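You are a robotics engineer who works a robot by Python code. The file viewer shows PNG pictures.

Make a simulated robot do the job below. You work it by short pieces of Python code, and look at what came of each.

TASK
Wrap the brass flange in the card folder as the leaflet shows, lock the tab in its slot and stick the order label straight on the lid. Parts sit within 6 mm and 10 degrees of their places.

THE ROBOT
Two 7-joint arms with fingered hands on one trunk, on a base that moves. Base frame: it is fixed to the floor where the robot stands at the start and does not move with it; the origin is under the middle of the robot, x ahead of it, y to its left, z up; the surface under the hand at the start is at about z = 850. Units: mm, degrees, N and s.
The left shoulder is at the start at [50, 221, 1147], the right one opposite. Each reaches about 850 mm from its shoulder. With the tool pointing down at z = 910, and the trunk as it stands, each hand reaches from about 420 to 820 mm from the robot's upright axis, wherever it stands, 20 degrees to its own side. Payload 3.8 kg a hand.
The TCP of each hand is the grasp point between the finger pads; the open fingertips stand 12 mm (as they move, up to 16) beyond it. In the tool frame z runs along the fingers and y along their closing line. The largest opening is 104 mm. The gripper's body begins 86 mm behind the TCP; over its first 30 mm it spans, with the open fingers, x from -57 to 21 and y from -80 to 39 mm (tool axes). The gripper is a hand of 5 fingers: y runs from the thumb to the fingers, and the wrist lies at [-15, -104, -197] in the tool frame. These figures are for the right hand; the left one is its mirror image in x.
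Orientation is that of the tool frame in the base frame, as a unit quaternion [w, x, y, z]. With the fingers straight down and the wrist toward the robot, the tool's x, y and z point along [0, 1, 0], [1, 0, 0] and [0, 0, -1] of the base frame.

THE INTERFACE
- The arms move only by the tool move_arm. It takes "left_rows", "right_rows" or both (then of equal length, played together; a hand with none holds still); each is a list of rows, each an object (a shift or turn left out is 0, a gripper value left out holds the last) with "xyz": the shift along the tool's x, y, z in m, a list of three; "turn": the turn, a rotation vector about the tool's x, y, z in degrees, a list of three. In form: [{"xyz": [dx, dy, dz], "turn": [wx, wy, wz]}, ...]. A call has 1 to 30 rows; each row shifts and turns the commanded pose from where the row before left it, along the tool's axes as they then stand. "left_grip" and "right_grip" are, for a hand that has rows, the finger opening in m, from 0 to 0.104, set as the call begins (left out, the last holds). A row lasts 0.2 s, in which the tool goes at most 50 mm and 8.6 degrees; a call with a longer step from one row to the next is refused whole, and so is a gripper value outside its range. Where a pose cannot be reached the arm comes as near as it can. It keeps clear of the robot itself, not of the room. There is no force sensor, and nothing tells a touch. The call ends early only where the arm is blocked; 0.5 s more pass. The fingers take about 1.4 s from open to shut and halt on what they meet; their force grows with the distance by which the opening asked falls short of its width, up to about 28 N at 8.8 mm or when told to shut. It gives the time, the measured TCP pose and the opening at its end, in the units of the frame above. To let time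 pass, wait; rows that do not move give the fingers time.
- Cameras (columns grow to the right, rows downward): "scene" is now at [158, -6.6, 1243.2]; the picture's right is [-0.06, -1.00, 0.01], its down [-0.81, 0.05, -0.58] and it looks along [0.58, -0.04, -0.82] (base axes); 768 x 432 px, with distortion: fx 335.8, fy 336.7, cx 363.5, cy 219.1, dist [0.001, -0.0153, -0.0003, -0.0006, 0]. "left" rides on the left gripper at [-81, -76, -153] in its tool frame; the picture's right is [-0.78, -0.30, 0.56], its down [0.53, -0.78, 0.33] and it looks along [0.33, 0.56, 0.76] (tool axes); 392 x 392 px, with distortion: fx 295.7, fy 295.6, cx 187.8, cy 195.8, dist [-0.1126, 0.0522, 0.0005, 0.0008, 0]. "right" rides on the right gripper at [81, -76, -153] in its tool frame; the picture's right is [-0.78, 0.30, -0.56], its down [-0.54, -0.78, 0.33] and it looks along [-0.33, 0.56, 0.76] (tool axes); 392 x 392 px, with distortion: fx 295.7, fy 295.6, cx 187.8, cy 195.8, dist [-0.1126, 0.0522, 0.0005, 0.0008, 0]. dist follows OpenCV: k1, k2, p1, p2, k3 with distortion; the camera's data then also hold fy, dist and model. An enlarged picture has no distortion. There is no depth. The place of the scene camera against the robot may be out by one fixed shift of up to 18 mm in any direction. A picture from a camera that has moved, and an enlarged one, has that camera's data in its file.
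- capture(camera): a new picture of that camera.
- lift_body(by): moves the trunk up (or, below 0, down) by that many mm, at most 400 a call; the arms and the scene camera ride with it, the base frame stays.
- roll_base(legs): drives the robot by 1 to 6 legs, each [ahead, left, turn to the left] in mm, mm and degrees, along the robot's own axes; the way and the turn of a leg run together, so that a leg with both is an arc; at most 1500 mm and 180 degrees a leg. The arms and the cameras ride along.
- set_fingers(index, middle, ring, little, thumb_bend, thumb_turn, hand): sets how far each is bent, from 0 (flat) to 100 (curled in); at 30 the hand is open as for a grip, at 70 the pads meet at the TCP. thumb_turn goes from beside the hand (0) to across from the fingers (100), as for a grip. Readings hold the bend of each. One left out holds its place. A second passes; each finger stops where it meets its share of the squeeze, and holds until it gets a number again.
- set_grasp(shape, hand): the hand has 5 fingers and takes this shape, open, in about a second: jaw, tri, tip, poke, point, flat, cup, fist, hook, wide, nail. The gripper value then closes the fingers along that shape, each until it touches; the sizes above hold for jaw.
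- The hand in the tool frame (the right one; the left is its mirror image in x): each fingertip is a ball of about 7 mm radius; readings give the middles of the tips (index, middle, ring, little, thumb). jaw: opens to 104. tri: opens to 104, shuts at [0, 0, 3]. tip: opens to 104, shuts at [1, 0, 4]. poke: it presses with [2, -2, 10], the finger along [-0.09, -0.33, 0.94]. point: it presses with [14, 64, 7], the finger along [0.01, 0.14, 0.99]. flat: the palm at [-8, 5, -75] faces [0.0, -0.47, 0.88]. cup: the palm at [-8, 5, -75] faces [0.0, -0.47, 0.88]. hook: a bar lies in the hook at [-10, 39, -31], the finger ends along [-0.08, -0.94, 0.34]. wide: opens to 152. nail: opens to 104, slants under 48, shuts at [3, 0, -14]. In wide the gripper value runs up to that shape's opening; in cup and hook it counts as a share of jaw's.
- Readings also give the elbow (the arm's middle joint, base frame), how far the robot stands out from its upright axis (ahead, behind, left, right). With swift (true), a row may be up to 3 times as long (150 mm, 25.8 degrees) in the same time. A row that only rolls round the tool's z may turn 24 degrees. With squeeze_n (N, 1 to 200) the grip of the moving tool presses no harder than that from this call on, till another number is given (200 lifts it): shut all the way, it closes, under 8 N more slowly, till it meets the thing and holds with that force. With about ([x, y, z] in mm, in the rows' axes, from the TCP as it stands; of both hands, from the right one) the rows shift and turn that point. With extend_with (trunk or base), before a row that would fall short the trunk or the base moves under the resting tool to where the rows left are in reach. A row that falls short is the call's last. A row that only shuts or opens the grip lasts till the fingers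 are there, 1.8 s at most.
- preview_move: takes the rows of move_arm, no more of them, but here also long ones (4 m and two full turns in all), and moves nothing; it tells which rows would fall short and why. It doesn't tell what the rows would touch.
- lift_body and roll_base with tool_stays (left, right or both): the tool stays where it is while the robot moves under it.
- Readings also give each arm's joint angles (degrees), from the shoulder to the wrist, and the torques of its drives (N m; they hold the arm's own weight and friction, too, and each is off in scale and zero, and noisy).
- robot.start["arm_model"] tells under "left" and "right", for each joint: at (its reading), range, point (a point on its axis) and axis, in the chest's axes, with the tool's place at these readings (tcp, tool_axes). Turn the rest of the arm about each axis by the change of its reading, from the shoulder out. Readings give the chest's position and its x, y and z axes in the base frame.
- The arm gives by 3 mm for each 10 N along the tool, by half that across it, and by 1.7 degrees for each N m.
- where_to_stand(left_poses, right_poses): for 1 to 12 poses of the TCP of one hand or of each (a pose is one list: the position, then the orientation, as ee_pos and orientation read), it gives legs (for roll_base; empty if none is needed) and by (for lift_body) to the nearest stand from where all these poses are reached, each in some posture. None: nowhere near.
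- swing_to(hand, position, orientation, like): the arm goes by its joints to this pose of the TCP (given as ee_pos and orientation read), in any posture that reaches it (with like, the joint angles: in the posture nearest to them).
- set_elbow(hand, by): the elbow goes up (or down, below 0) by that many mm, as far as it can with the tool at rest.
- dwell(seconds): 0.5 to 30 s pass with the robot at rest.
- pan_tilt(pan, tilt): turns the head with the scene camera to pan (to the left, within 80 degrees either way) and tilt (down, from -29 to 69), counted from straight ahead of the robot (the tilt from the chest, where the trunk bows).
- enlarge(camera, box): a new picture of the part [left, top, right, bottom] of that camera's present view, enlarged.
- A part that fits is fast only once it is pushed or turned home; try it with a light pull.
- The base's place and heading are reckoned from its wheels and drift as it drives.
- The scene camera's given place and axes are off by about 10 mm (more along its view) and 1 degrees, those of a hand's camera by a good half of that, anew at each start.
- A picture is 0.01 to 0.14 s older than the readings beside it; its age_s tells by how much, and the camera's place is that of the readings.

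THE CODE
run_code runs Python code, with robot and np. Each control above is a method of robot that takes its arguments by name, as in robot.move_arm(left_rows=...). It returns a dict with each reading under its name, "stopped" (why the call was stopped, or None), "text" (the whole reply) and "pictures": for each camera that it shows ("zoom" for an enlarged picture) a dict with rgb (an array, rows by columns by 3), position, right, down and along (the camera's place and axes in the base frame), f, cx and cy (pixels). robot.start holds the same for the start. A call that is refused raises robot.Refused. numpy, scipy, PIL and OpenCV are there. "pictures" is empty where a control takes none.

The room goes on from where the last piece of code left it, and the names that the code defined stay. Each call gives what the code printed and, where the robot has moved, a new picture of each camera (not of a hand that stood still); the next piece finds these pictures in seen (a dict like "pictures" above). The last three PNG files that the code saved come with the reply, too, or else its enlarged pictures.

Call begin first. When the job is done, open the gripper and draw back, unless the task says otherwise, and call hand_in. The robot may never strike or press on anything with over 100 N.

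Request:
begin()

```text
The code runs in /workdir/runs/start0.
clock: 0.0
left_ee_pos: [549.2, 14.4, 1094.1]
left_orientation: [0.001, 0.707, 0.707, 0.0]
left_finger_gap: 103.6
left_shape: jaw
left_bend: [30.0, 30.0, 30.0, 30.0, 30.0, 97.0]
left_fingertips: [[-6.4, 57.6, 2.9], [11.3, 59.0, 3.7], [27.5, 60.1, 0.3], [43.4, 57.3, -19.1], [-0.1, -59.1, 2.9]]
left_joint angles: [101.9, 24.1, -70.8, 95.6, -119.7, 96.5, -115.3]
left_joint torques: [21.02, -1.48, 8.81, 0.54, -0.73, -0.02, 0.0]
left_elbow: [327.0, 316.6, 1174.3]
right_ee_pos: [440.6, -401.5, 1115.8]
right_orientation: [0.0, 0.708, 0.707, 0.0]
right_finger_gap: 103.5
right_shape: jaw
right_bend: [30.0, 30.0, 30.0, 30.0, 30.0, 97.0]
right_fingertips: [[6.3, 58.1, 2.8], [-10.9, 58.6, 4.6], [-27.8, 59.1, -0.1], [-42.4, 57.2, -18.5], [-0.2, -59.4, 2.8]]
right_joint angles: [36.6, 69.7, 13.1, 115.0, 73.2, -101.9, 19.4]
right_joint torques: [8.98, 9.88, 5.96, 0.95, -0.3, 0.79, 0.07]
right_elbow: [121.5, -497.4, 1075.6]
trunk travel left (down, up): [-225.0, 231.0]
robot x, y, heading: [2.9, -1.7, 0.1]
stands out: [625.0, 316.0, 386.0, 570.0]
chest position: [9.9, -0.2, 1152.5]
chest axes: [[0.99, 0.0, -0.1411], [0.0, 1.0, 0.0001], [0.1411, -0.0001, 0.99]]
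head pan, tilt: [-3.6, 46.6]
at 0 s; pictures: scene, right, left
```

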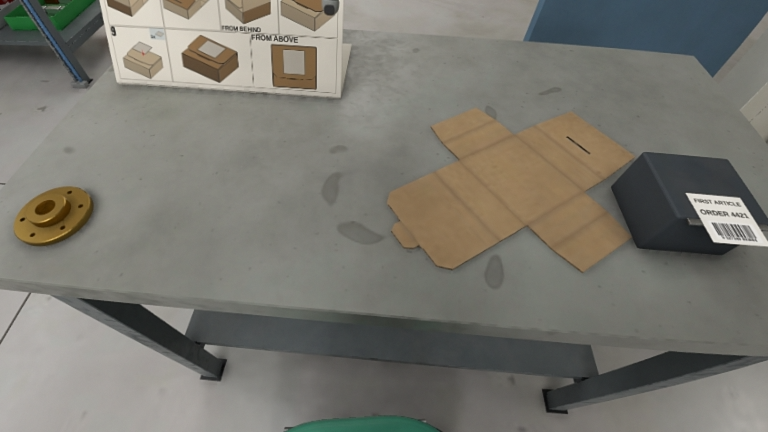

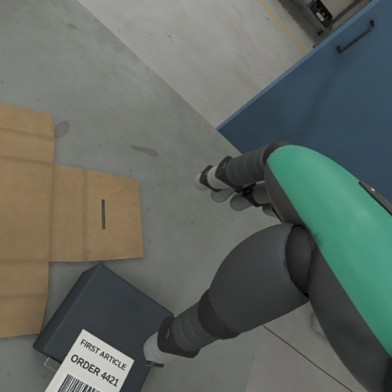

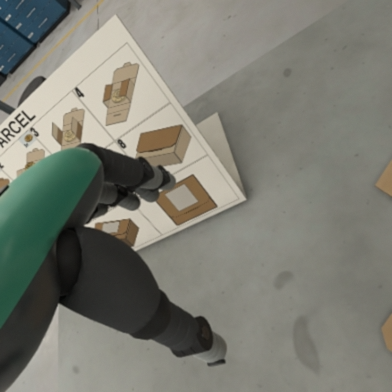

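```python
print(robot.start.keys())
print(robot.start["arm_model"])
r=robot.pan_tilt(pan=20,tilt=25)
print(r['text'])
for k,v in r['pictures'].items(): print(k,{a:b for a,b in v.items() if a!='rgb'})
```

```text
dict_keys(['stopped', 'text', 'clock', 'left_ee_pos', 'left_orientation', 'left_finger_gap', 'left_shape', 'left_bend', 'left_fingertips', 'left_joint angles', 'left_joint torques', 'left_elbow', 'right_ee_pos', 'right_orientation', 'right_finger_gap', 'right_shape', 'right_bend', 'right_fingertips', 'right_joint angles', 'right_joint torques', 'right_elbow', 'trunk travel left (down, up)', 'robot x, y, heading', 'stands out', 'chest position', 'chest axes', 'head pan, tilt', 'pictures', 'arm_model'])
{'left': {'at': [101.85, 24.05, -70.82, 95.61, -119.67, 96.45, -115.32], 'range': [[-66.0, 170.0], [-23.0, 147.0], [-147.0, 147.0], [2.0, 144.0], [-164.0, 164.0], [-115.0, 115.0], [-172.0, 172.0]], 'point': [[39.7, 152.2, 0.2], [39.7, 221.2, 0.2], [118.0, 256.9, 16.7], [309.8, 314.7, 66.9], [360.1, 230.0, 113.5], [409.3, 29.6, 198.4], [448.2, 29.6, 159.5]], 'axis': [[0.0, -1.0, 0.0001], [-0.2056, 0.0001, 0.9786], [-0.8937, -0.4076, -0.1877], [0.3252, -0.3001, -0.8967], [-0.2203, 0.8982, -0.3805], [0.638, 0.4278, 0.6403], [-0.7084, 0.0, 0.7058]], 'slides': [False, False, False, False, False, False, False], 'tcp': [540.5, 14.6, 17.8], 'tool_axes': [[0.0, 1.0, -0.0001], [0.99, 0.0, 0.141], [0.141, -0.0001, -0.99]]}, 'right': {'at': [36.63, 69.71, 13.14, 115.04, 73.24, -101.92, 19.41], 'range': [[-66.0, 170.0], [-23.0, 147.0], [-147.0, 147.0], [2.0, 144.0], [-164.0, 164.0], [-115.0, 115.0], [-172.0, 172.0]], 'point': [[39.7, -152.0, 0.2], [39.7, -221.0, 0.2], [57.8, -303.2, -24.1], [119.5, -497.2, -58.7], [186.2, -489.2, 27.1], [298.9, -416.6, 205.4], [337.8, -416.6, 166.6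]], 'axis': [[0.0, -1.0, 0.0001], [-0.8024, 0.0, -0.5968], [0.2069, -0.938, -0.2782], [-0.7275, -0.3376, 0.5973], [0.5051, 0.3256, 0.7993], [0.2349, -0.943, 0.2357], [0.7083, -0.0001, -0.7059]], 'slides': [False, False, False, False, False, False, False], 'tcp': [430.0, -401.6, 24.8], 'tool_axes': [[-0.0003, 1.0, -0.0004], [0.99, 0.0004, 0.1409], [0.1409, -0.0004, -0.99]]}}
clock: 1.3
left_ee_pos: [549.2, 14.4, 1094.1]
left_orientation: [0.001, 0.707, 0.707, 0.0]
left_finger_gap: 103.6
left_shape: jaw
left_bend: [30.0, 30.0, 30.0, 30.0, 30.0, 97.0]
left_fingertips: [[-6.4, 57.6, 2.9], [11.3, 59.0, 3.7], [27.5, 60.1, 0.3], [43.4, 57.3, -19.1], [-0.1, -59.1, 2.9]]
left_joint angles: [101.9, 24.1, -70.8, 95.6, -119.7, 96.5, -115.3]
left_joint torques: [21.57, -0.85, 8.54, 0.84, -0.72, -0.07, -0.14]
left_elbow: [327.0, 316.6, 1174.3]
right_ee_pos: [440.6, -401.5, 1115.9]
right_orientation: [0.0, 0.708, 0.707, 0.0]
right_finger_gap: 103.5
right_shape: jaw
right_bend: [30.0, 30.0, 30.0, 30.0, 30.0, 97.0]
right_fingertips: [[6.3, 58.1, 2.8], [-10.9, 58.6, 4.6], [-27.8, 59.1, -0.1], [-42.4, 57.2, -18.5], [-0.2, -59.4, 2.8]]
right_joint angles: [36.6, 69.7, 13.1, 115.0, 73.2, -101.9, 19.4]
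right_joint torques: [9.01, 9.93, 6.04, 0.92, -0.31, 0.77, 0.08]
right_elbow: [121.5, -497.4, 1075.6]
trunk travel left (down, up): [-225.0, 231.0]
robot x, y, heading: [2.9, -1.7, 0.1]
stands out: [625.0, 316.0, 386.0, 570.0]
chest position: [9.9, -0.2, 1152.5]
chest axes: [[0.99, 0.0, -0.1411], [0.0, 1.0, 0.0001], [0.1411, -0.0001, 0.99]]
head pan, tilt: [20.1, 25.0]
at 1 s; pictures: scene
```

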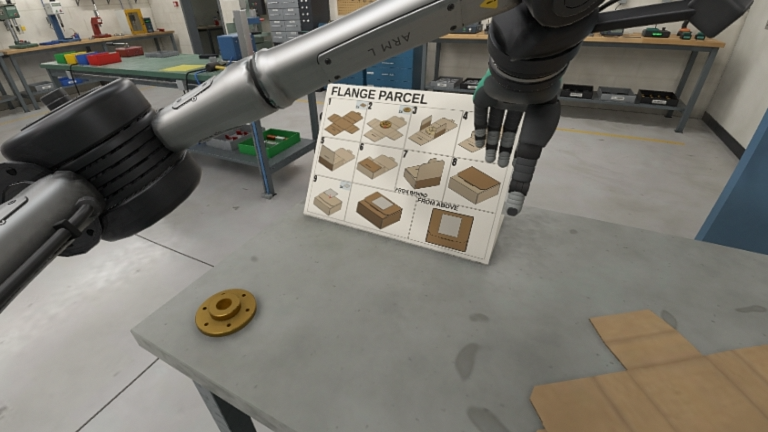

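```python
import numpy as np, cv2, time
from scipy.spatial.transform import Rotation as Rot
from PIL import Image
np.set_printoptions(precision=1,suppress=True,linewidth=200)
S={'r':r}
def upd(r):
    S['r']=r
    if r.get('stopped'): print('STOPPED:',r['stopped'])
    return r
def q2R(q): return Rot.from_quat([q[1],q[2],q[3],q[0]]).as_matrix()
def R2q(R):
    q=Rot.from_matrix(R).as_quat(); return [float(q[3]),float(q[0]),float(q[1]),float(q[2])]
def pose(h):
    r=S['r']; return np.array(r[h+'_ee_pos'],float), q2R(r[h+'_orientation'])
def save(name,rgb): Image.fromarray(np.asarray(rgb).astype(np.uint8)).save(name)
p,R=pose('left')
d=R.T@np.array([0,-70,40.])
r=upd(robot.move_arm(left_rows=[{'xyz':list(d/1000/3)}]*3))
print(r['left_ee_pos'])
z=robot.enlarge(camera='scene',box=[295,75,535,275])
print(z['text']); 
for k,v in z['pictures'].items(): print(k,{a:b for a,b in v.items() if a!='rgb'}, v['rgb'].shape)
```

```text
[548.7, -56.6, 1133.3]
2.18 times; it has an f, cx and cy of its own
zoom {'position': array([ 175.1,   42.1, 1286.3]), 'right': array([ 0.3, -0.9, -0. ]), 'down': array([-0.5, -0.1, -0.8]), 'along': array([ 0.8,  0.3, -0.5]), 'f': 730.6, 'cx': 271.2, 'cy': 313.4, 'age_s': 0.023} (435, 768, 3)
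at 2 s; pictures: scene, left, 005_zoom.png
```

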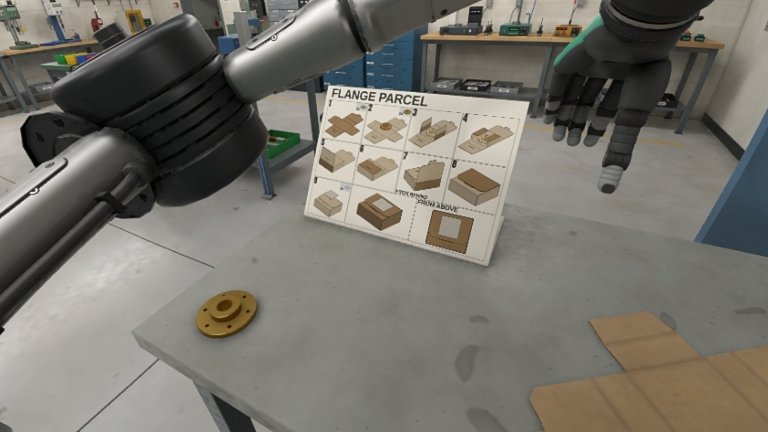

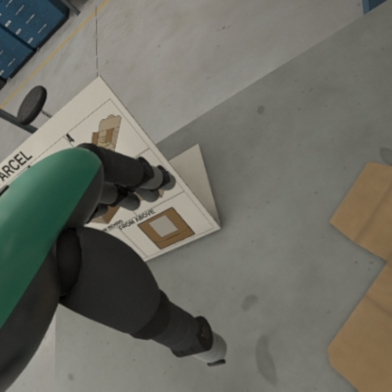

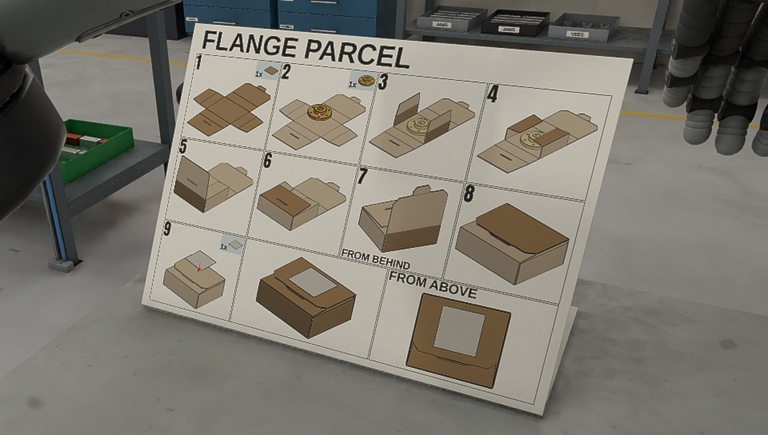

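```python
for i,b in enumerate([[320,98,420,153],[405,102,520,167],[308,135,410,190]]):
    z=robot.enlarge(camera='scene',box=b)
    save(f'z{i}.png',z['pictures']['zoom']['rgb'])
```

```text
at 2 s; pictures: z0.png, z1.png, z2.png
```

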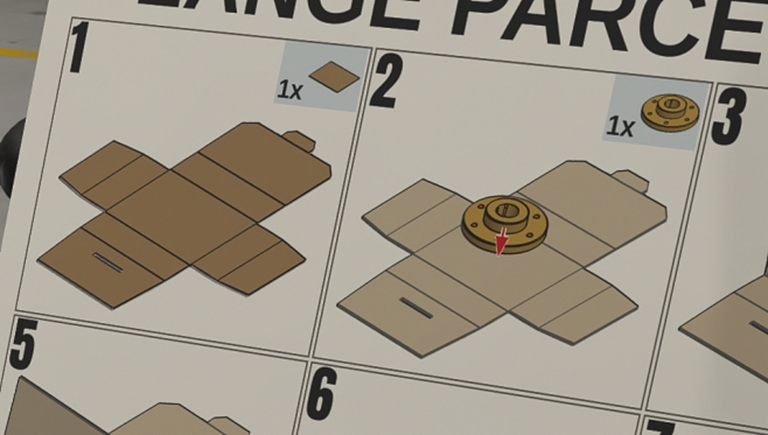

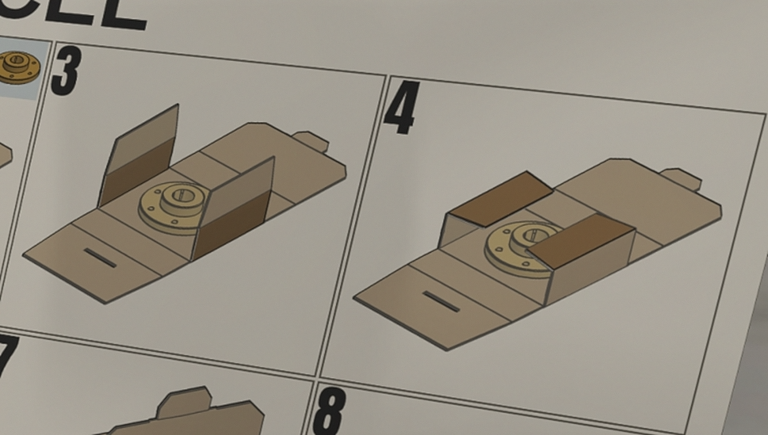

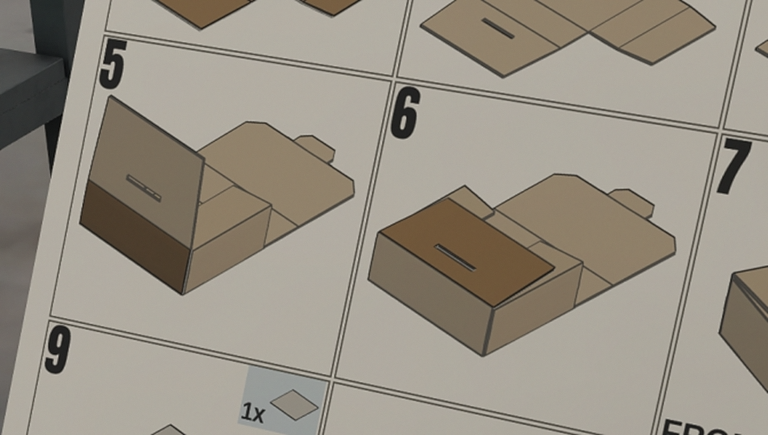

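```python
for i,b in enumerate([[395,150,510,212],[305,175,415,237],[400,198,505,262]]):
    z=robot.enlarge(camera='scene',box=b)
    save(f'z{i}.png',z['pictures']['zoom']['rgb'])
```

```text
at 2 s; pictures: z0.png, z1.png, z2.png
```

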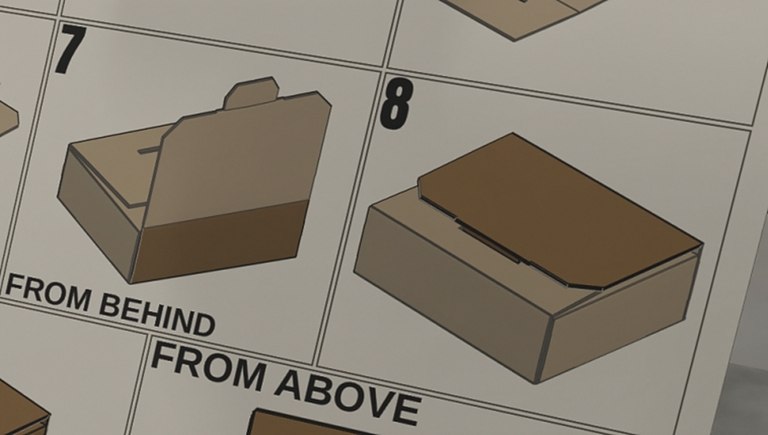

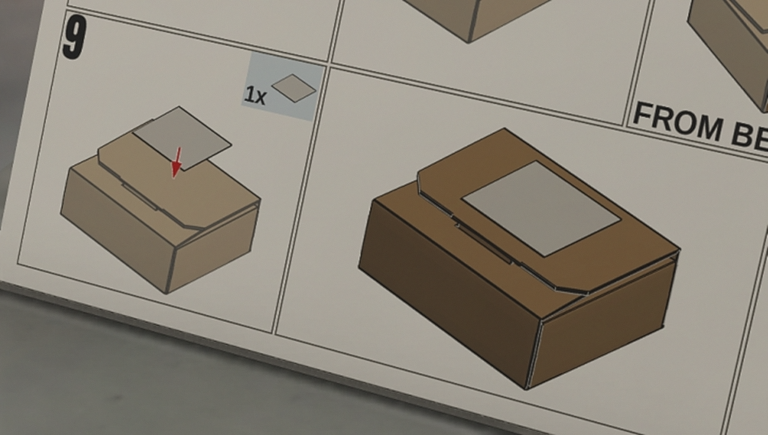

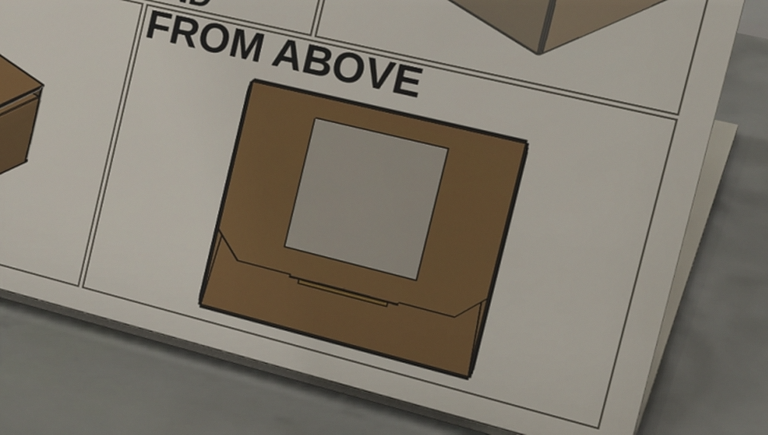

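```python
r=upd(robot.pan_tilt(pan=-30,tilt=48))
c=r['pictures']['scene'];print({a:b for a,b in c.items() if a!='rgb'})
Z=[]
for i,b in enumerate([[200,80,520,290],[430,110,640,260]]):
    z=robot.enlarge(camera='scene',box=b)
    Z.append(z['pictures']['zoom'])
    save(f'z{i}.png',z['pictures']['zoom']['rgb'])
```

```text
Traceback (most recent call last):
  File "code5", line 3, in <module>
    c=r['pictures']['scene'];print({a:b for a,b in c.items() if a!='rgb'})
      ~~~~~~~~~~~~~^^^^^^^^^
KeyError: 'scene'
at 4 s; pictures: scene
```

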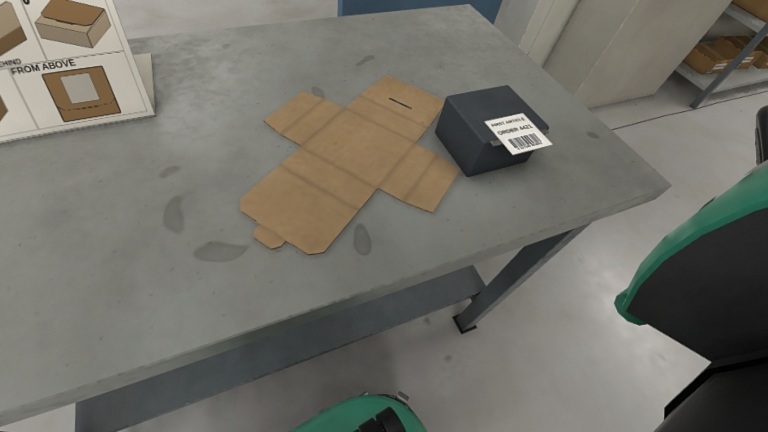

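```python
c=seen['scene'];print({a:b for a,b in c.items() if a!='rgb'})
SC1=c
Z=[]
for i,b in enumerate([[200,65,520,265],[410,75,580,185]]):
    z=robot.enlarge(camera='scene',box=b)
    Z.append(z['pictures']['zoom'])
    save(f'z{i}.png',z['pictures']['zoom']['rgb'])
    print({a:b for a,b in Z[-1].items() if a!='rgb'})
print({a:b for a,b in robot.start['pictures']['right'].items() if a!='rgb'})
```

```text
{'position': array([ 141.6,  -50.8, 1245.3]), 'right': array([-0.5, -0.9,  0.1]), 'down': array([-0.7,  0.4, -0.6]), 'along': array([ 0.5, -0.3, -0.8]), 'f': 335.8, 'cx': 363.5, 'cy': 219.1, 'fy': 336.7, 'dist': array([ 0., -0., -0., -0.,  0.]), 'model': 'radial', 'age_s': 0.041}
{'position': array([ 141.6,  -50.8, 1245.3]), 'right': array([-0.5, -0.9,  0.1]), 'down': array([-0.7,  0.4, -0.6]), 'along': array([ 0.5, -0.3, -0.8]), 'f': 731.0, 'cx': 391.2, 'cy': 335.3, 'age_s': 0.041}
{'position': array([ 141.6,  -50.8, 1245.3]), 'right': array([-0.5, -0.9,  0.1]), 'down': array([-0.7,  0.4, -0.6]), 'along': array([ 0.5, -0.3, -0.8]), 'f': 1323.1, 'cx': -136.8, 'cy': 569.2, 'age_s': 0.041}
{'position': array([ 365.2, -320.5, 1268.1]), 'right': array([ 0.3, -0.8,  0.6]), 'down': array([-0.8, -0.5, -0.3]), 'along': array([ 0.6, -0.3, -0.8]), 'f': 295.7, 'cx': 187.8, 'cy': 195.8, 'fy': 295.6, 'dist': array([-0.1,  0.1,  0. ,  0. ,  0. ]), 'model': 'radial', 'age_s': 0.019}
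at 4 s; pictures: z0.png, z1.png
```

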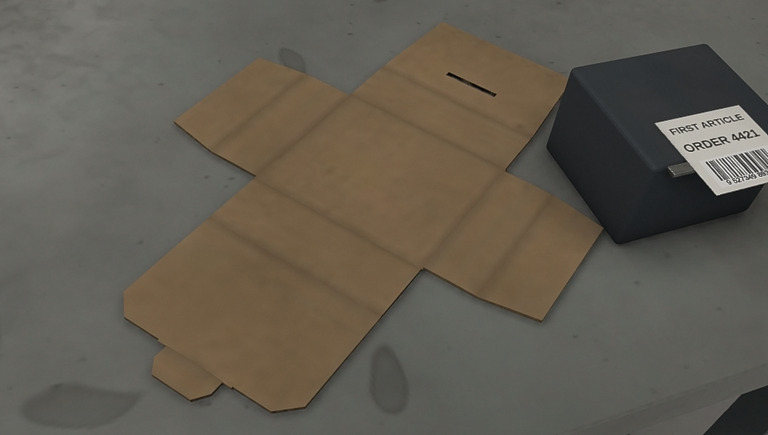

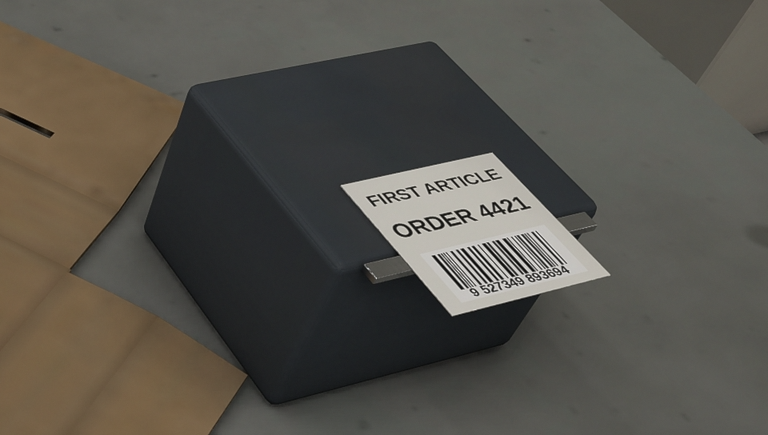

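```python
np.set_printoptions(precision=3,suppress=True,linewidth=200)
def KD(c):
    K=np.array([[c['f'],0,c['cx']],[0,c.get('fy',c['f']),c['cy']],[0,0,1.]])
    D=np.array(c.get('dist',np.zeros(5)),float)
    return K,D
def camR(c): return np.array([c['right'],c['down'],c['along']],float)
def ray(c,uv):
    K,D=KD(c)
    n=cv2.undistortPoints(np.array([[uv]],float),K,D)[0,0]
    d=camR(c).T@np.array([n[0],n[1],1.]); return np.array(c['position'],float),d/np.linalg.norm(d)
def onz(c,uv,z):
    o,d=ray(c,uv); return o+d*(z-o[2])/d[2]
def proj(c,P):
    P=np.atleast_2d(np.array(P,float)); K,D=KD(c)
    X=(P-np.array(c['position']))@camR(c).T
    x=X[:,0]/X[:,2];y=X[:,1]/X[:,2];r2=x*x+y*y
    k=1+D[0]*r2+D[1]*r2*r2+D[4]*r2**3
    xd=x*k+2*D[2]*x*y+D[3]*(r2+2*x*x); yd=y*k+D[2]*(r2+2*y*y)+2*D[3]*x*y
    uv=np.stack([K[0,0]*xd+K[0,2],K[1,1]*yd+K[1,2]],1)
    uv[(X[:,2]<=0)|(r2>3)]=-1e4
    return uv
def tri(obs):
    A=np.zeros((3,3));b=np.zeros(3)
    for c,uv in obs:
        o,d=ray(c,uv);M=np.eye(3)-np.outer(d,d);A+=M;b+=M@o
    P=np.linalg.solve(A,b)
    return P,[float(np.linalg.norm(np.cross(P-ray(c,uv)[0],ray(c,uv)[1]))) for c,uv in obs]
def ortho(c,z,x0,x1,y0,y1,s=2,grid=50):
    # up = +x, left = +y
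    xs=x1-np.arange(int((x1-x0)*s))/s; ys=y1-np.arange(int((y1-y0)*s))/s
    X,Y=np.meshgrid(xs,ys,indexing='ij')
    uv=proj(c,np.stack([X.ravel(),Y.ravel(),np.full(X.size,z)],1)).reshape(X.shape+(2,)).astype(np.float32)
    im=cv2.remap(np.asarray(c['rgb']),uv[...,0],uv[...,1],cv2.INTER_CUBIC)
    im=np.ascontiguousarray(im)
    if grid:
        for x in np.arange(np.ceil(x0/grid)*grid,x1,grid):
            v=int((x1-x)*s); cv2.putText(im,str(int(x)),(2,v-2),0,0.4,(255,255,0),1)
            for y in np.arange(np.ceil(y0/grid)*grid,y1,grid):
                u=int((y1-y)*s); cv2.drawMarker(im,(u,v),(0,255,255),0,7,1)
        for y in np.arange(np.ceil(y0/grid)*grid,y1,grid):
            u=int((y1-y)*s); cv2.putText(im,str(int(y)),(u-14,12),0,0.4,(255,255,0),1)
    return im
P0=robot.start['pictures']
save('o1.png',ortho(Z[0],851,250,680,-480,10))
save('o2.png',ortho(P0['right'],851,250,680,-480,10))
save('o3.png',ortho(P0['scene'],851,200,800,-650,600,s=0.9,grid=100))
```

```text
at 4 s; pictures: o1.png, o2.png, o3.png
```

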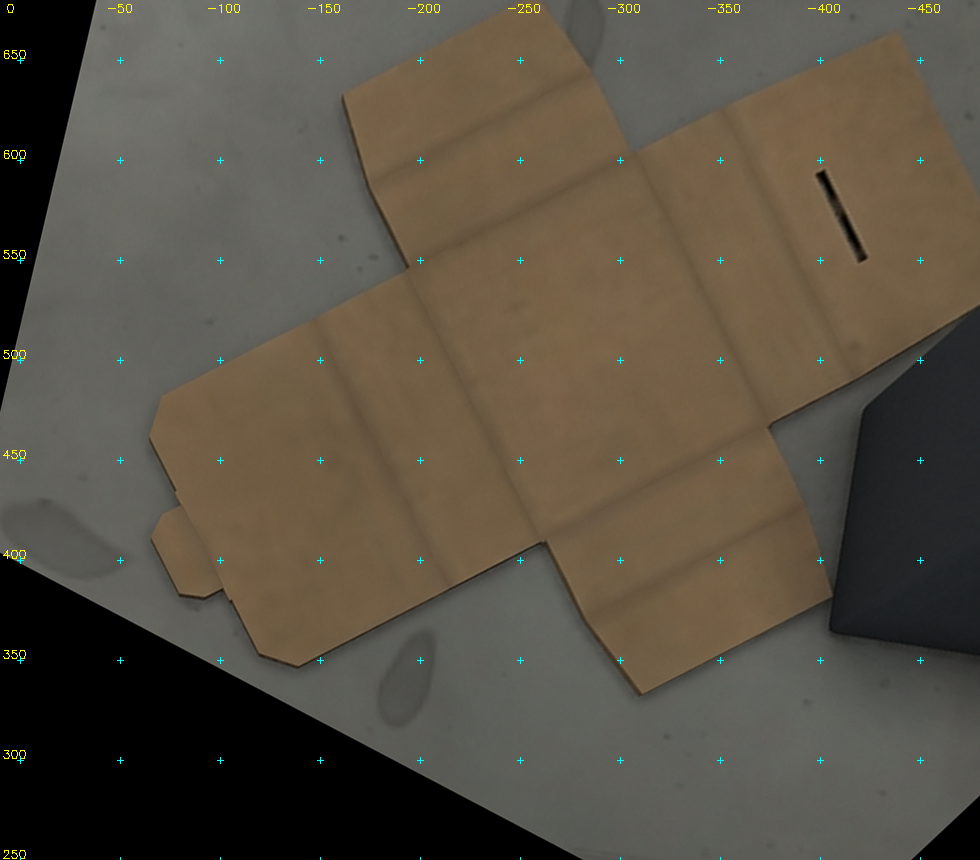

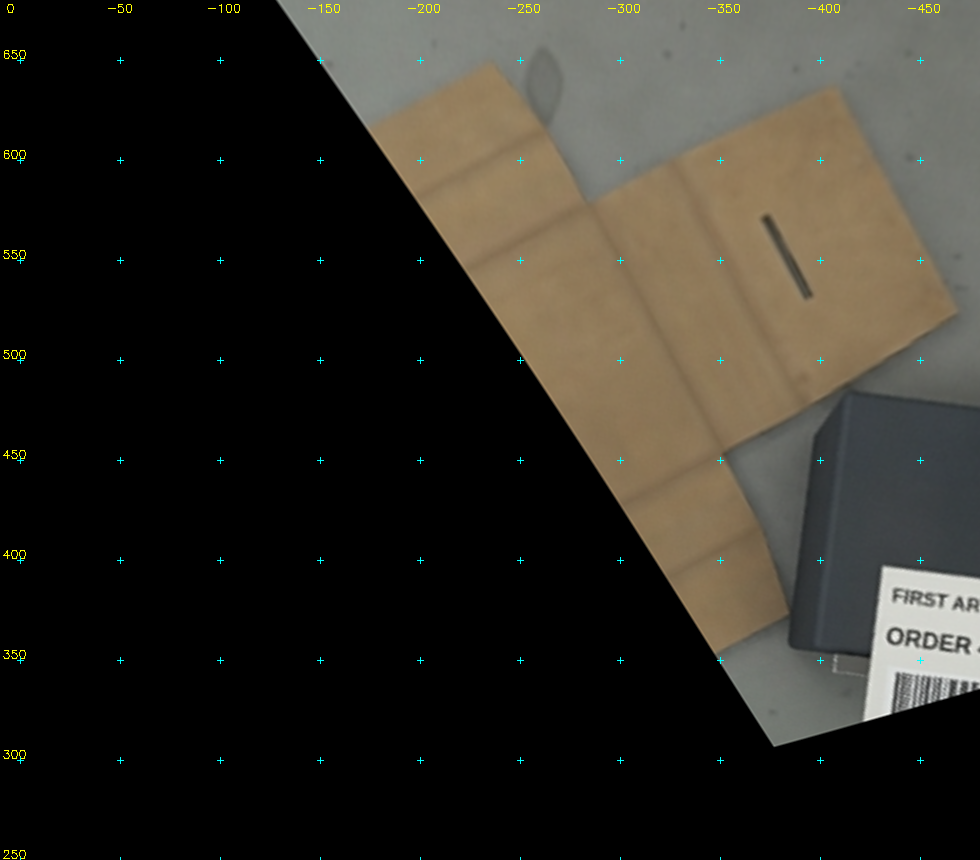

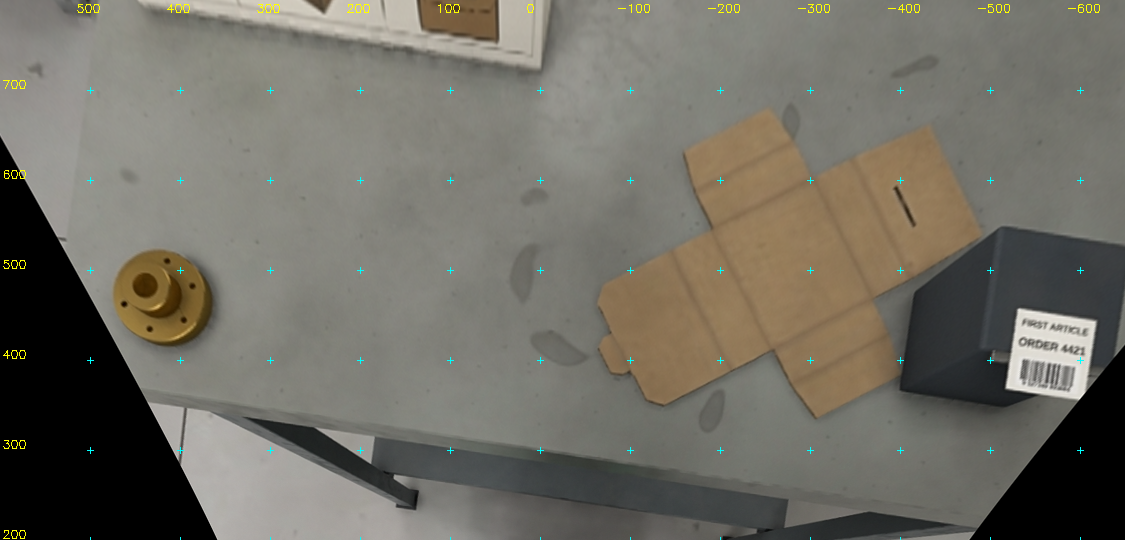

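```python
CMD={}
def rows_between(p0,R0,p1,R1,step=40,astep=7.5,n=None):
    rv=Rot.from_matrix(R0.T@R1).as_rotvec()
    if n is None: n=int(max(1,np.ceil(np.linalg.norm(p1-p0)/step),np.ceil(np.degrees(np.linalg.norm(rv))/astep)))
    rows=[];pp,RR=p0,R0
    for i in range(1,n+1):
        p=p0+(p1-p0)*i/n; R=R0@Rot.from_rotvec(rv*i/n).as_matrix()
        rows.append({'xyz':[float(x) for x in RR.T@(p-pp)/1000],'turn':[float(x) for x in np.degrees(rv/n)]})
        pp,RR=p,R
    return rows
def path_rows(p0,R0,wps,step=40,astep=7.5):
    rows=[]
    for p,R in wps:
        p=np.array(p,float); R=R0 if R is None else R
        rows+=rows_between(p0,R0,p,R,step,astep); p0,R0=p,R
    return rows,p0,R0
def go(h,wps,step=40,astep=7.5,grip=None,base=None,verbose=True,**kw):
    p0,R0=pose(h) if base is None else base
    rows,p1,R1=path_rows(p0,R0,wps,step,astep)
    for i in range(0,len(rows),30):
        a={h+'_rows':rows[i:i+30]}
        if grip is not None: a[h+'_grip']=grip
        r=upd(robot.move_arm(**a,**kw))
        if r['stopped']: break
    CMD[h]=(p1,R1)
    p,R=pose(h)
    if verbose: print(h,'at',p,'err',np.round(p-p1,1),'ang',round(np.degrees(np.linalg.norm(Rot.from_matrix(R1.T@R).as_rotvec())),1),'q',r[h+'_joint angles'])
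    return r
def prev(h,wps):
    p0,R0=pose(h)
    rows=[]
    for p,R in wps:
        p=np.array(p,float); R=R0 if R is None else R
        rows+=rows_between(p0,R0,p,R,n=1); p0,R0=p,R
    return robot.preview_move(**{h+'_rows':rows})
def Rz(a): return Rot.from_euler('z',a,degrees=True).as_matrix()
def Ry(a): return Rot.from_euler('y',a,degrees=True).as_matrix()
def Rx(a): return Rot.from_euler('x',a,degrees=True).as_matrix()
RD=np.array([[0,1,0],[1,0,0],[0,0,-1.]]).T
VIEWS=[]
def snap(cam):
    r=upd(robot.capture(camera=cam)); c=dict(r['pictures'][cam]); c['cam']=cam
    c['rd']={k:v for k,v in r.items() if k not in('pictures','text')}
    return c
r=robot.capture(camera='right'); print(r.keys())
print(prev('right',[([430,-330,1050],RD)])['text'])
```

```text
dict_keys(['stopped', 'text', 'taken', 'pictures'])
every row is in reach
right fingertips at the last pose, as now bent (base frame): [[488.0, -324.0, 1047.0], [489.0, -341.0, 1046.0], [489.0, -358.0, 1050.0], [487.0, -373.0, 1069.0], [371.0, -330.0, 1048.0]]
at 4 s; pictures: scene
```

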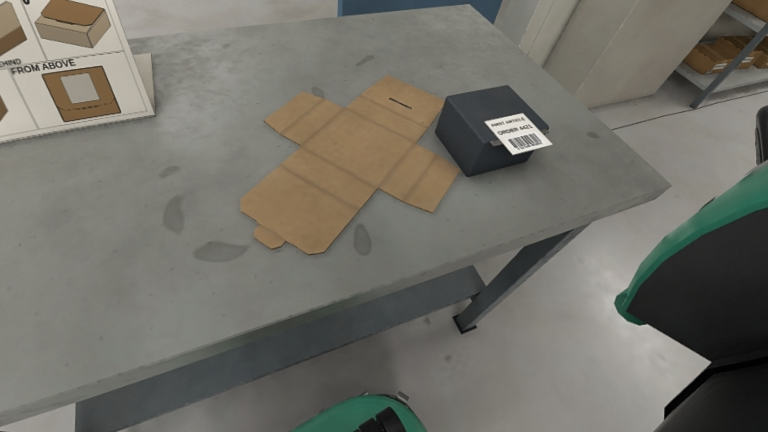

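```python
def snap(cam):
    r=robot.capture(camera=cam); c=dict(r['pictures'][cam]); c['cam']=cam
    c['rd']={k:v for k,v in S['r'].items() if k not in('pictures','text')}
    return c
upd(robot.dwell(seconds=0.5))
go('left',[([470,250,1130],RD)])
def tile(ims,cols=3):
    ims=[np.asarray(i) for i in ims]
    h=max(i.shape[0] for i in ims);w=max(i.shape[1] for i in ims)
    rows=(len(ims)+cols-1)//cols
    T=np.zeros((rows*h,cols*w,3),np.uint8)
    for k,i in enumerate(ims): T[(k//cols)*h:(k//cols)*h+i.shape[0],(k%cols)*w:(k%cols)*w+i.shape[1]]=i
    return T
VIEWS.append(snap('right'))
for p,R in [([430,-270,1100],RD),([430,-160,1080],RD),([420,-250,1030],Rz(30)@RD),([470,-330,1080],Rz(50)@RD),([480,-150,1050],Rz(-25)@RD)]:
    go('right',[(p,R)])
    VIEWS.append(snap('right'))
save('t.png',tile([v['rgb'] for v in VIEWS]))
```

```text
left at [ 470.1  252.7 1129. ] err [ 0.1  2.7 -1. ] ang 0.2 q [100.1, 69.6, -59.7, 119.3, -101.4, 93.1, -133.8]
right at [ 429.6 -267.6 1101. ] err [-0.4  2.4  1. ] ang 0.1 q [61.4, 67.0, -18.1, 129.5, 72.3, -103.4, 44.2]
right at [ 428.3 -159.9 1080.1] err [-1.7  0.1  0.1] ang 0.1 q [80.7, 54.1, -45.7, 132.3, 65.8, -106.0, 62.8]
right at [ 420.9 -252.5 1030.3] err [ 0.9 -2.5  0.3] ang 0.7 q [58.9, 88.4, -35.2, 130.5, 91.5, -66.5, 12.8]
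right at [ 470.  -330.9 1079.5] err [ 0.  -0.9 -0.5] ang 0.4 q [65.1, 76.8, -31.4, 102.7, 104.9, -83.9, -24.6]
right at [ 480.6 -147.7 1053.2] err [0.6 2.3 3.2] ang 0.4 q [89.5, 44.1, -62.0, 120.8, 55.5, -113.8, 85.2]
at 15 s; pictures: scene, right, left, t.png
```

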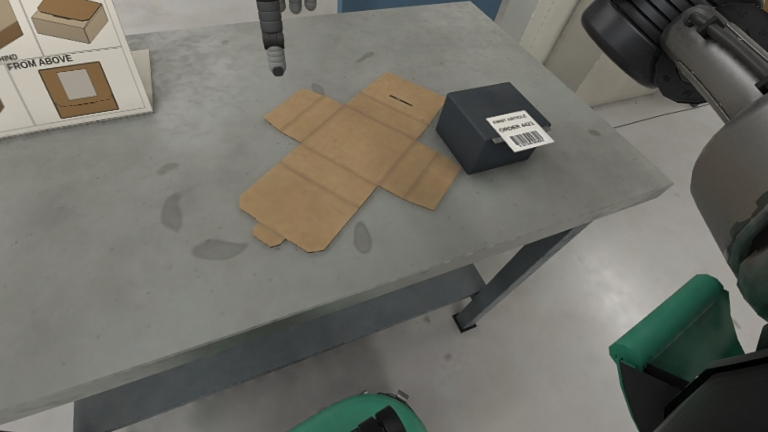

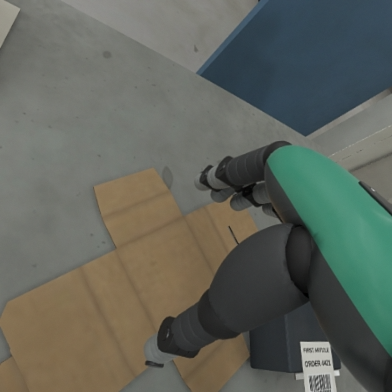

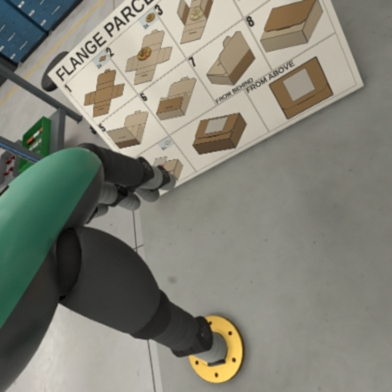

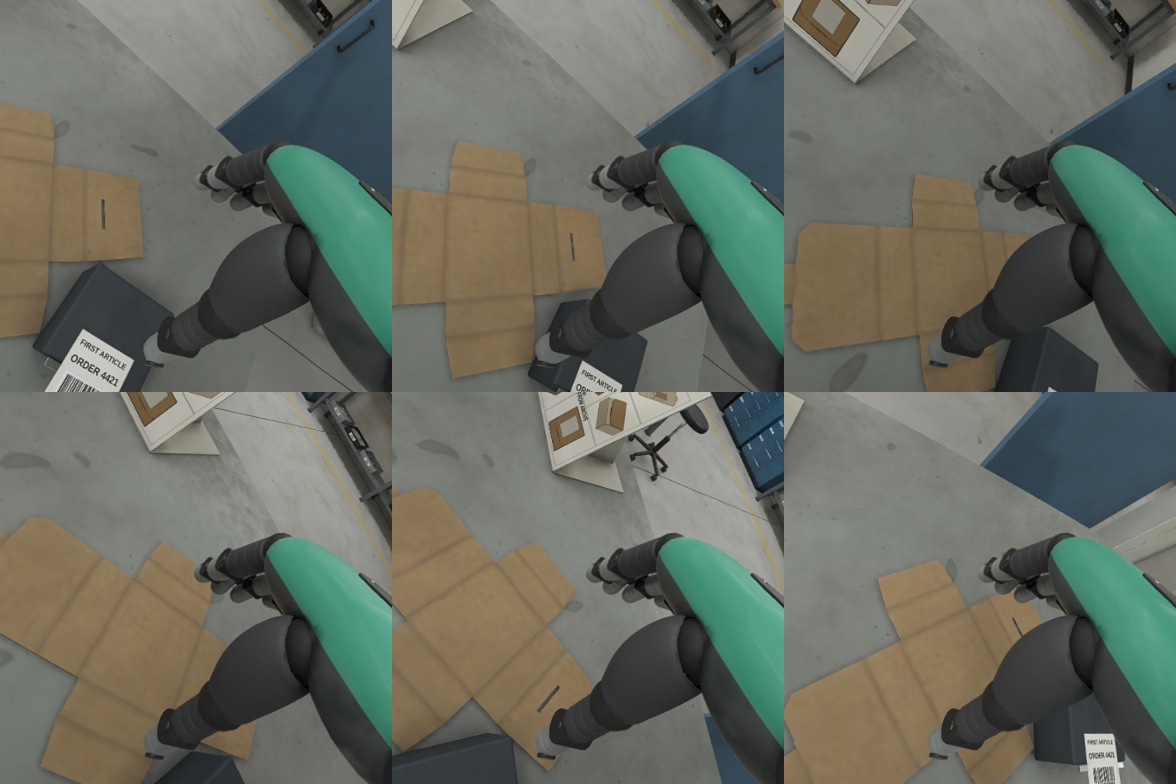

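```python
z=robot.enlarge(camera='right',box=[180,140,280,230]); a=z['pictures']['zoom']['rgb']
z=robot.enlarge(camera='right',box=[120,295,220,385]); b=z['pictures']['zoom']['rgb']
save('z0.png',tile([a,b],2))
go('right',[([400,-450,1120],RD)])
n0=len(VIEWS)
for p,R in [([450,-50,1100],Rz(-20)@RD),([450,-170,1080],Rz(-30)@RD),([480,-150,1030],Rz(-60)@RD),([430,-200,1050],Rz(-10)@RD),([520,-100,1060],Rz(-90)@RD)]:
    pv=prev('left',[(p,R)])['text']
    if not pv.startswith('every'): print(pv); continue
    go('left',[(p,R)])
    VIEWS.append(snap('left'))
save('t.png',tile([v['rgb'] for v in VIEWS[n0:]]))
```

```text
right at [ 401.  -452.6 1120. ] err [ 1.  -2.6  0. ] ang 0.3 q [90.7, 104.3, -53.7, 114.4, 96.0, -79.4, 12.8]
left at [ 450.8  -53.4 1100.8] err [ 0.8 -3.4  0.8] ang 0.3 q [104.5, 22.0, -70.9, 108.6, -111.1, 93.2, -116.6]
left at [ 449.  -172.2 1080.2] err [-1.  -2.2  0.2] ang 0.7 q [105.1, 3.5, -75.6, 92.2, -113.9, 85.4, -122.6]
left at [ 479.4 -148.5 1029.8] err [-0.6  1.5 -0.2] ang 0.5 q [95.1, 12.0, -74.3, 89.9, -103.7, 69.1, -162.4]
left at [ 431.6 -200.1 1049.4] err [ 1.6 -0.1 -0.6] ang 0.4 q [109.3, -6.4, -83.4, 87.5, -115.9, 91.8, -97.2]
left hand would fall short: row 1 (row 1: joint 7 at its end (1 is at the shoulder); short by 42.0 mm and 25.0 degrees; another posture of the arm reaches the last pose; with extend_with the robot looks for a place from which the rows are in reach)
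left fingertips at the last pose, as now bent (base frame): [[514.0, -158.0, 1057.0], [530.0, -159.0, 1056.0], [547.0, -160.0, 1060.0], [563.0, -157.0, 1079.0], [520.0, -41.0, 1058.0]]
at 24 s; pictures: scene, right, left, z0.png, t.png
```

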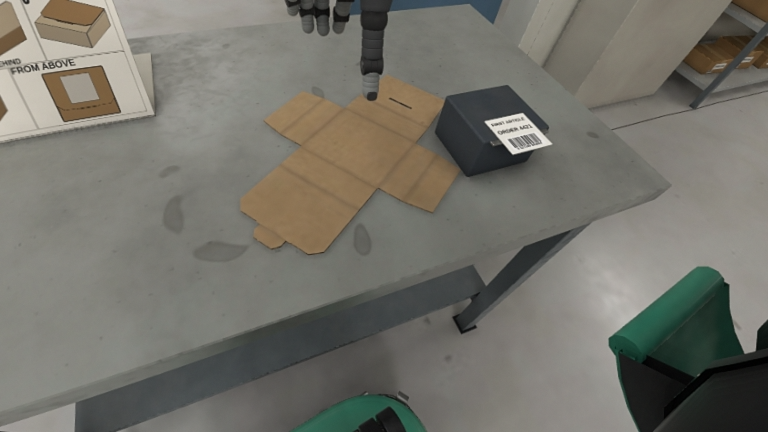

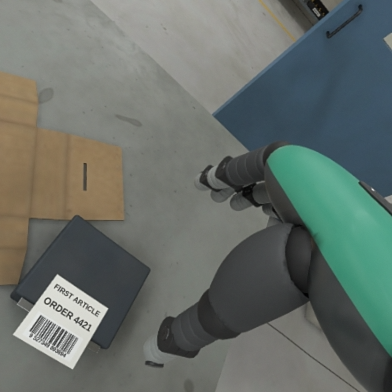

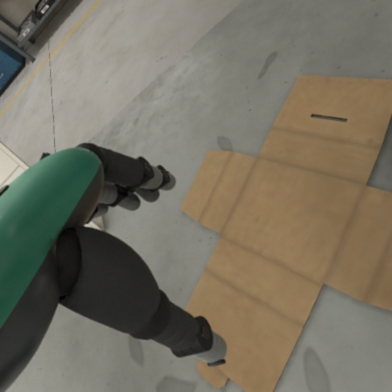

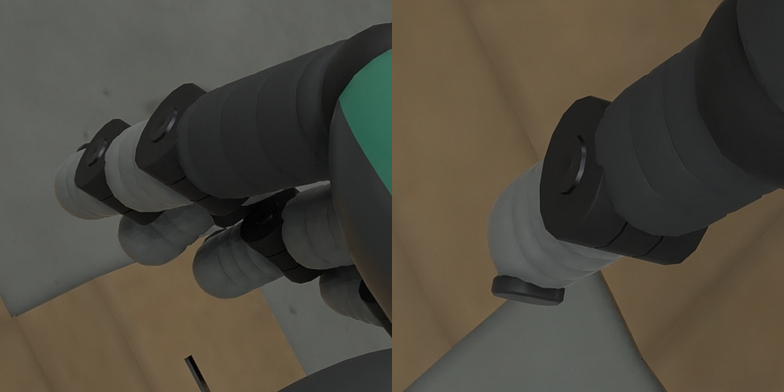

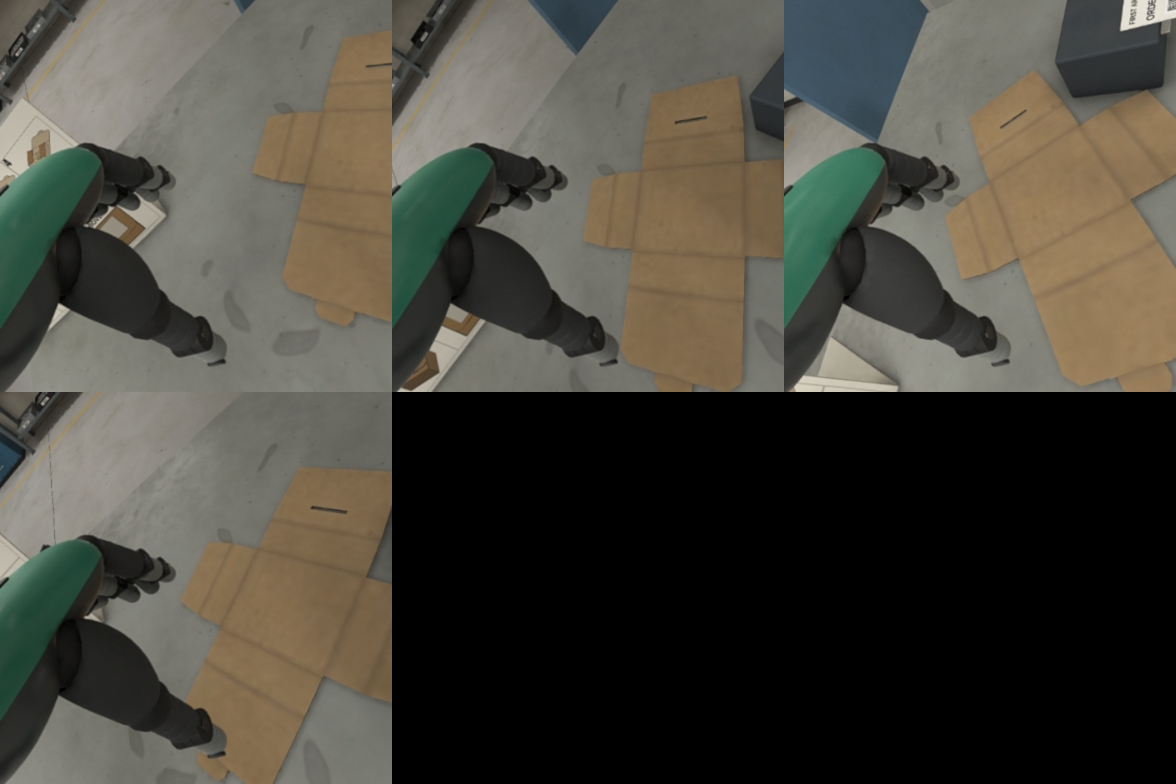

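```python
VIEWS.append(snap('right'))
go('left',[([470,200,1130],RD)])
def zoom(cam,box):
    r=robot.enlarge(camera=cam,box=[int(b) for b in box]); c=dict(r['pictures']['zoom']); c['cam']=cam
    c['rd']={k:v for k,v in S['r'].items() if k not in('pictures','text')}
    return c
for pan,tilt in [(-30,48),(-50,60),(0,40),(-10,62),(-40,30),(-28,42)]:
    upd(robot.pan_tilt(pan=pan,tilt=tilt)); 
    v=snap('scene'); VIEWS.append(v)
uv=proj(v,[[500,-280,851]])[0]
REF=zoom('scene',[uv[0]-190,uv[1]-105,uv[0]+170,uv[1]+115]); VIEWS.append(REF)
save('o1.png',ortho(REF,851,280,720,-520,60))
print(len(VIEWS))
```

```text
left at [ 471.8  197.6 1129.6] err [ 1.8 -2.4 -0.4] ang 0.3 q [113.2, 63.0, -74.3, 119.8, -100.2, 91.3, -124.9]
18
at 34 s; pictures: scene, left, o1.png
```

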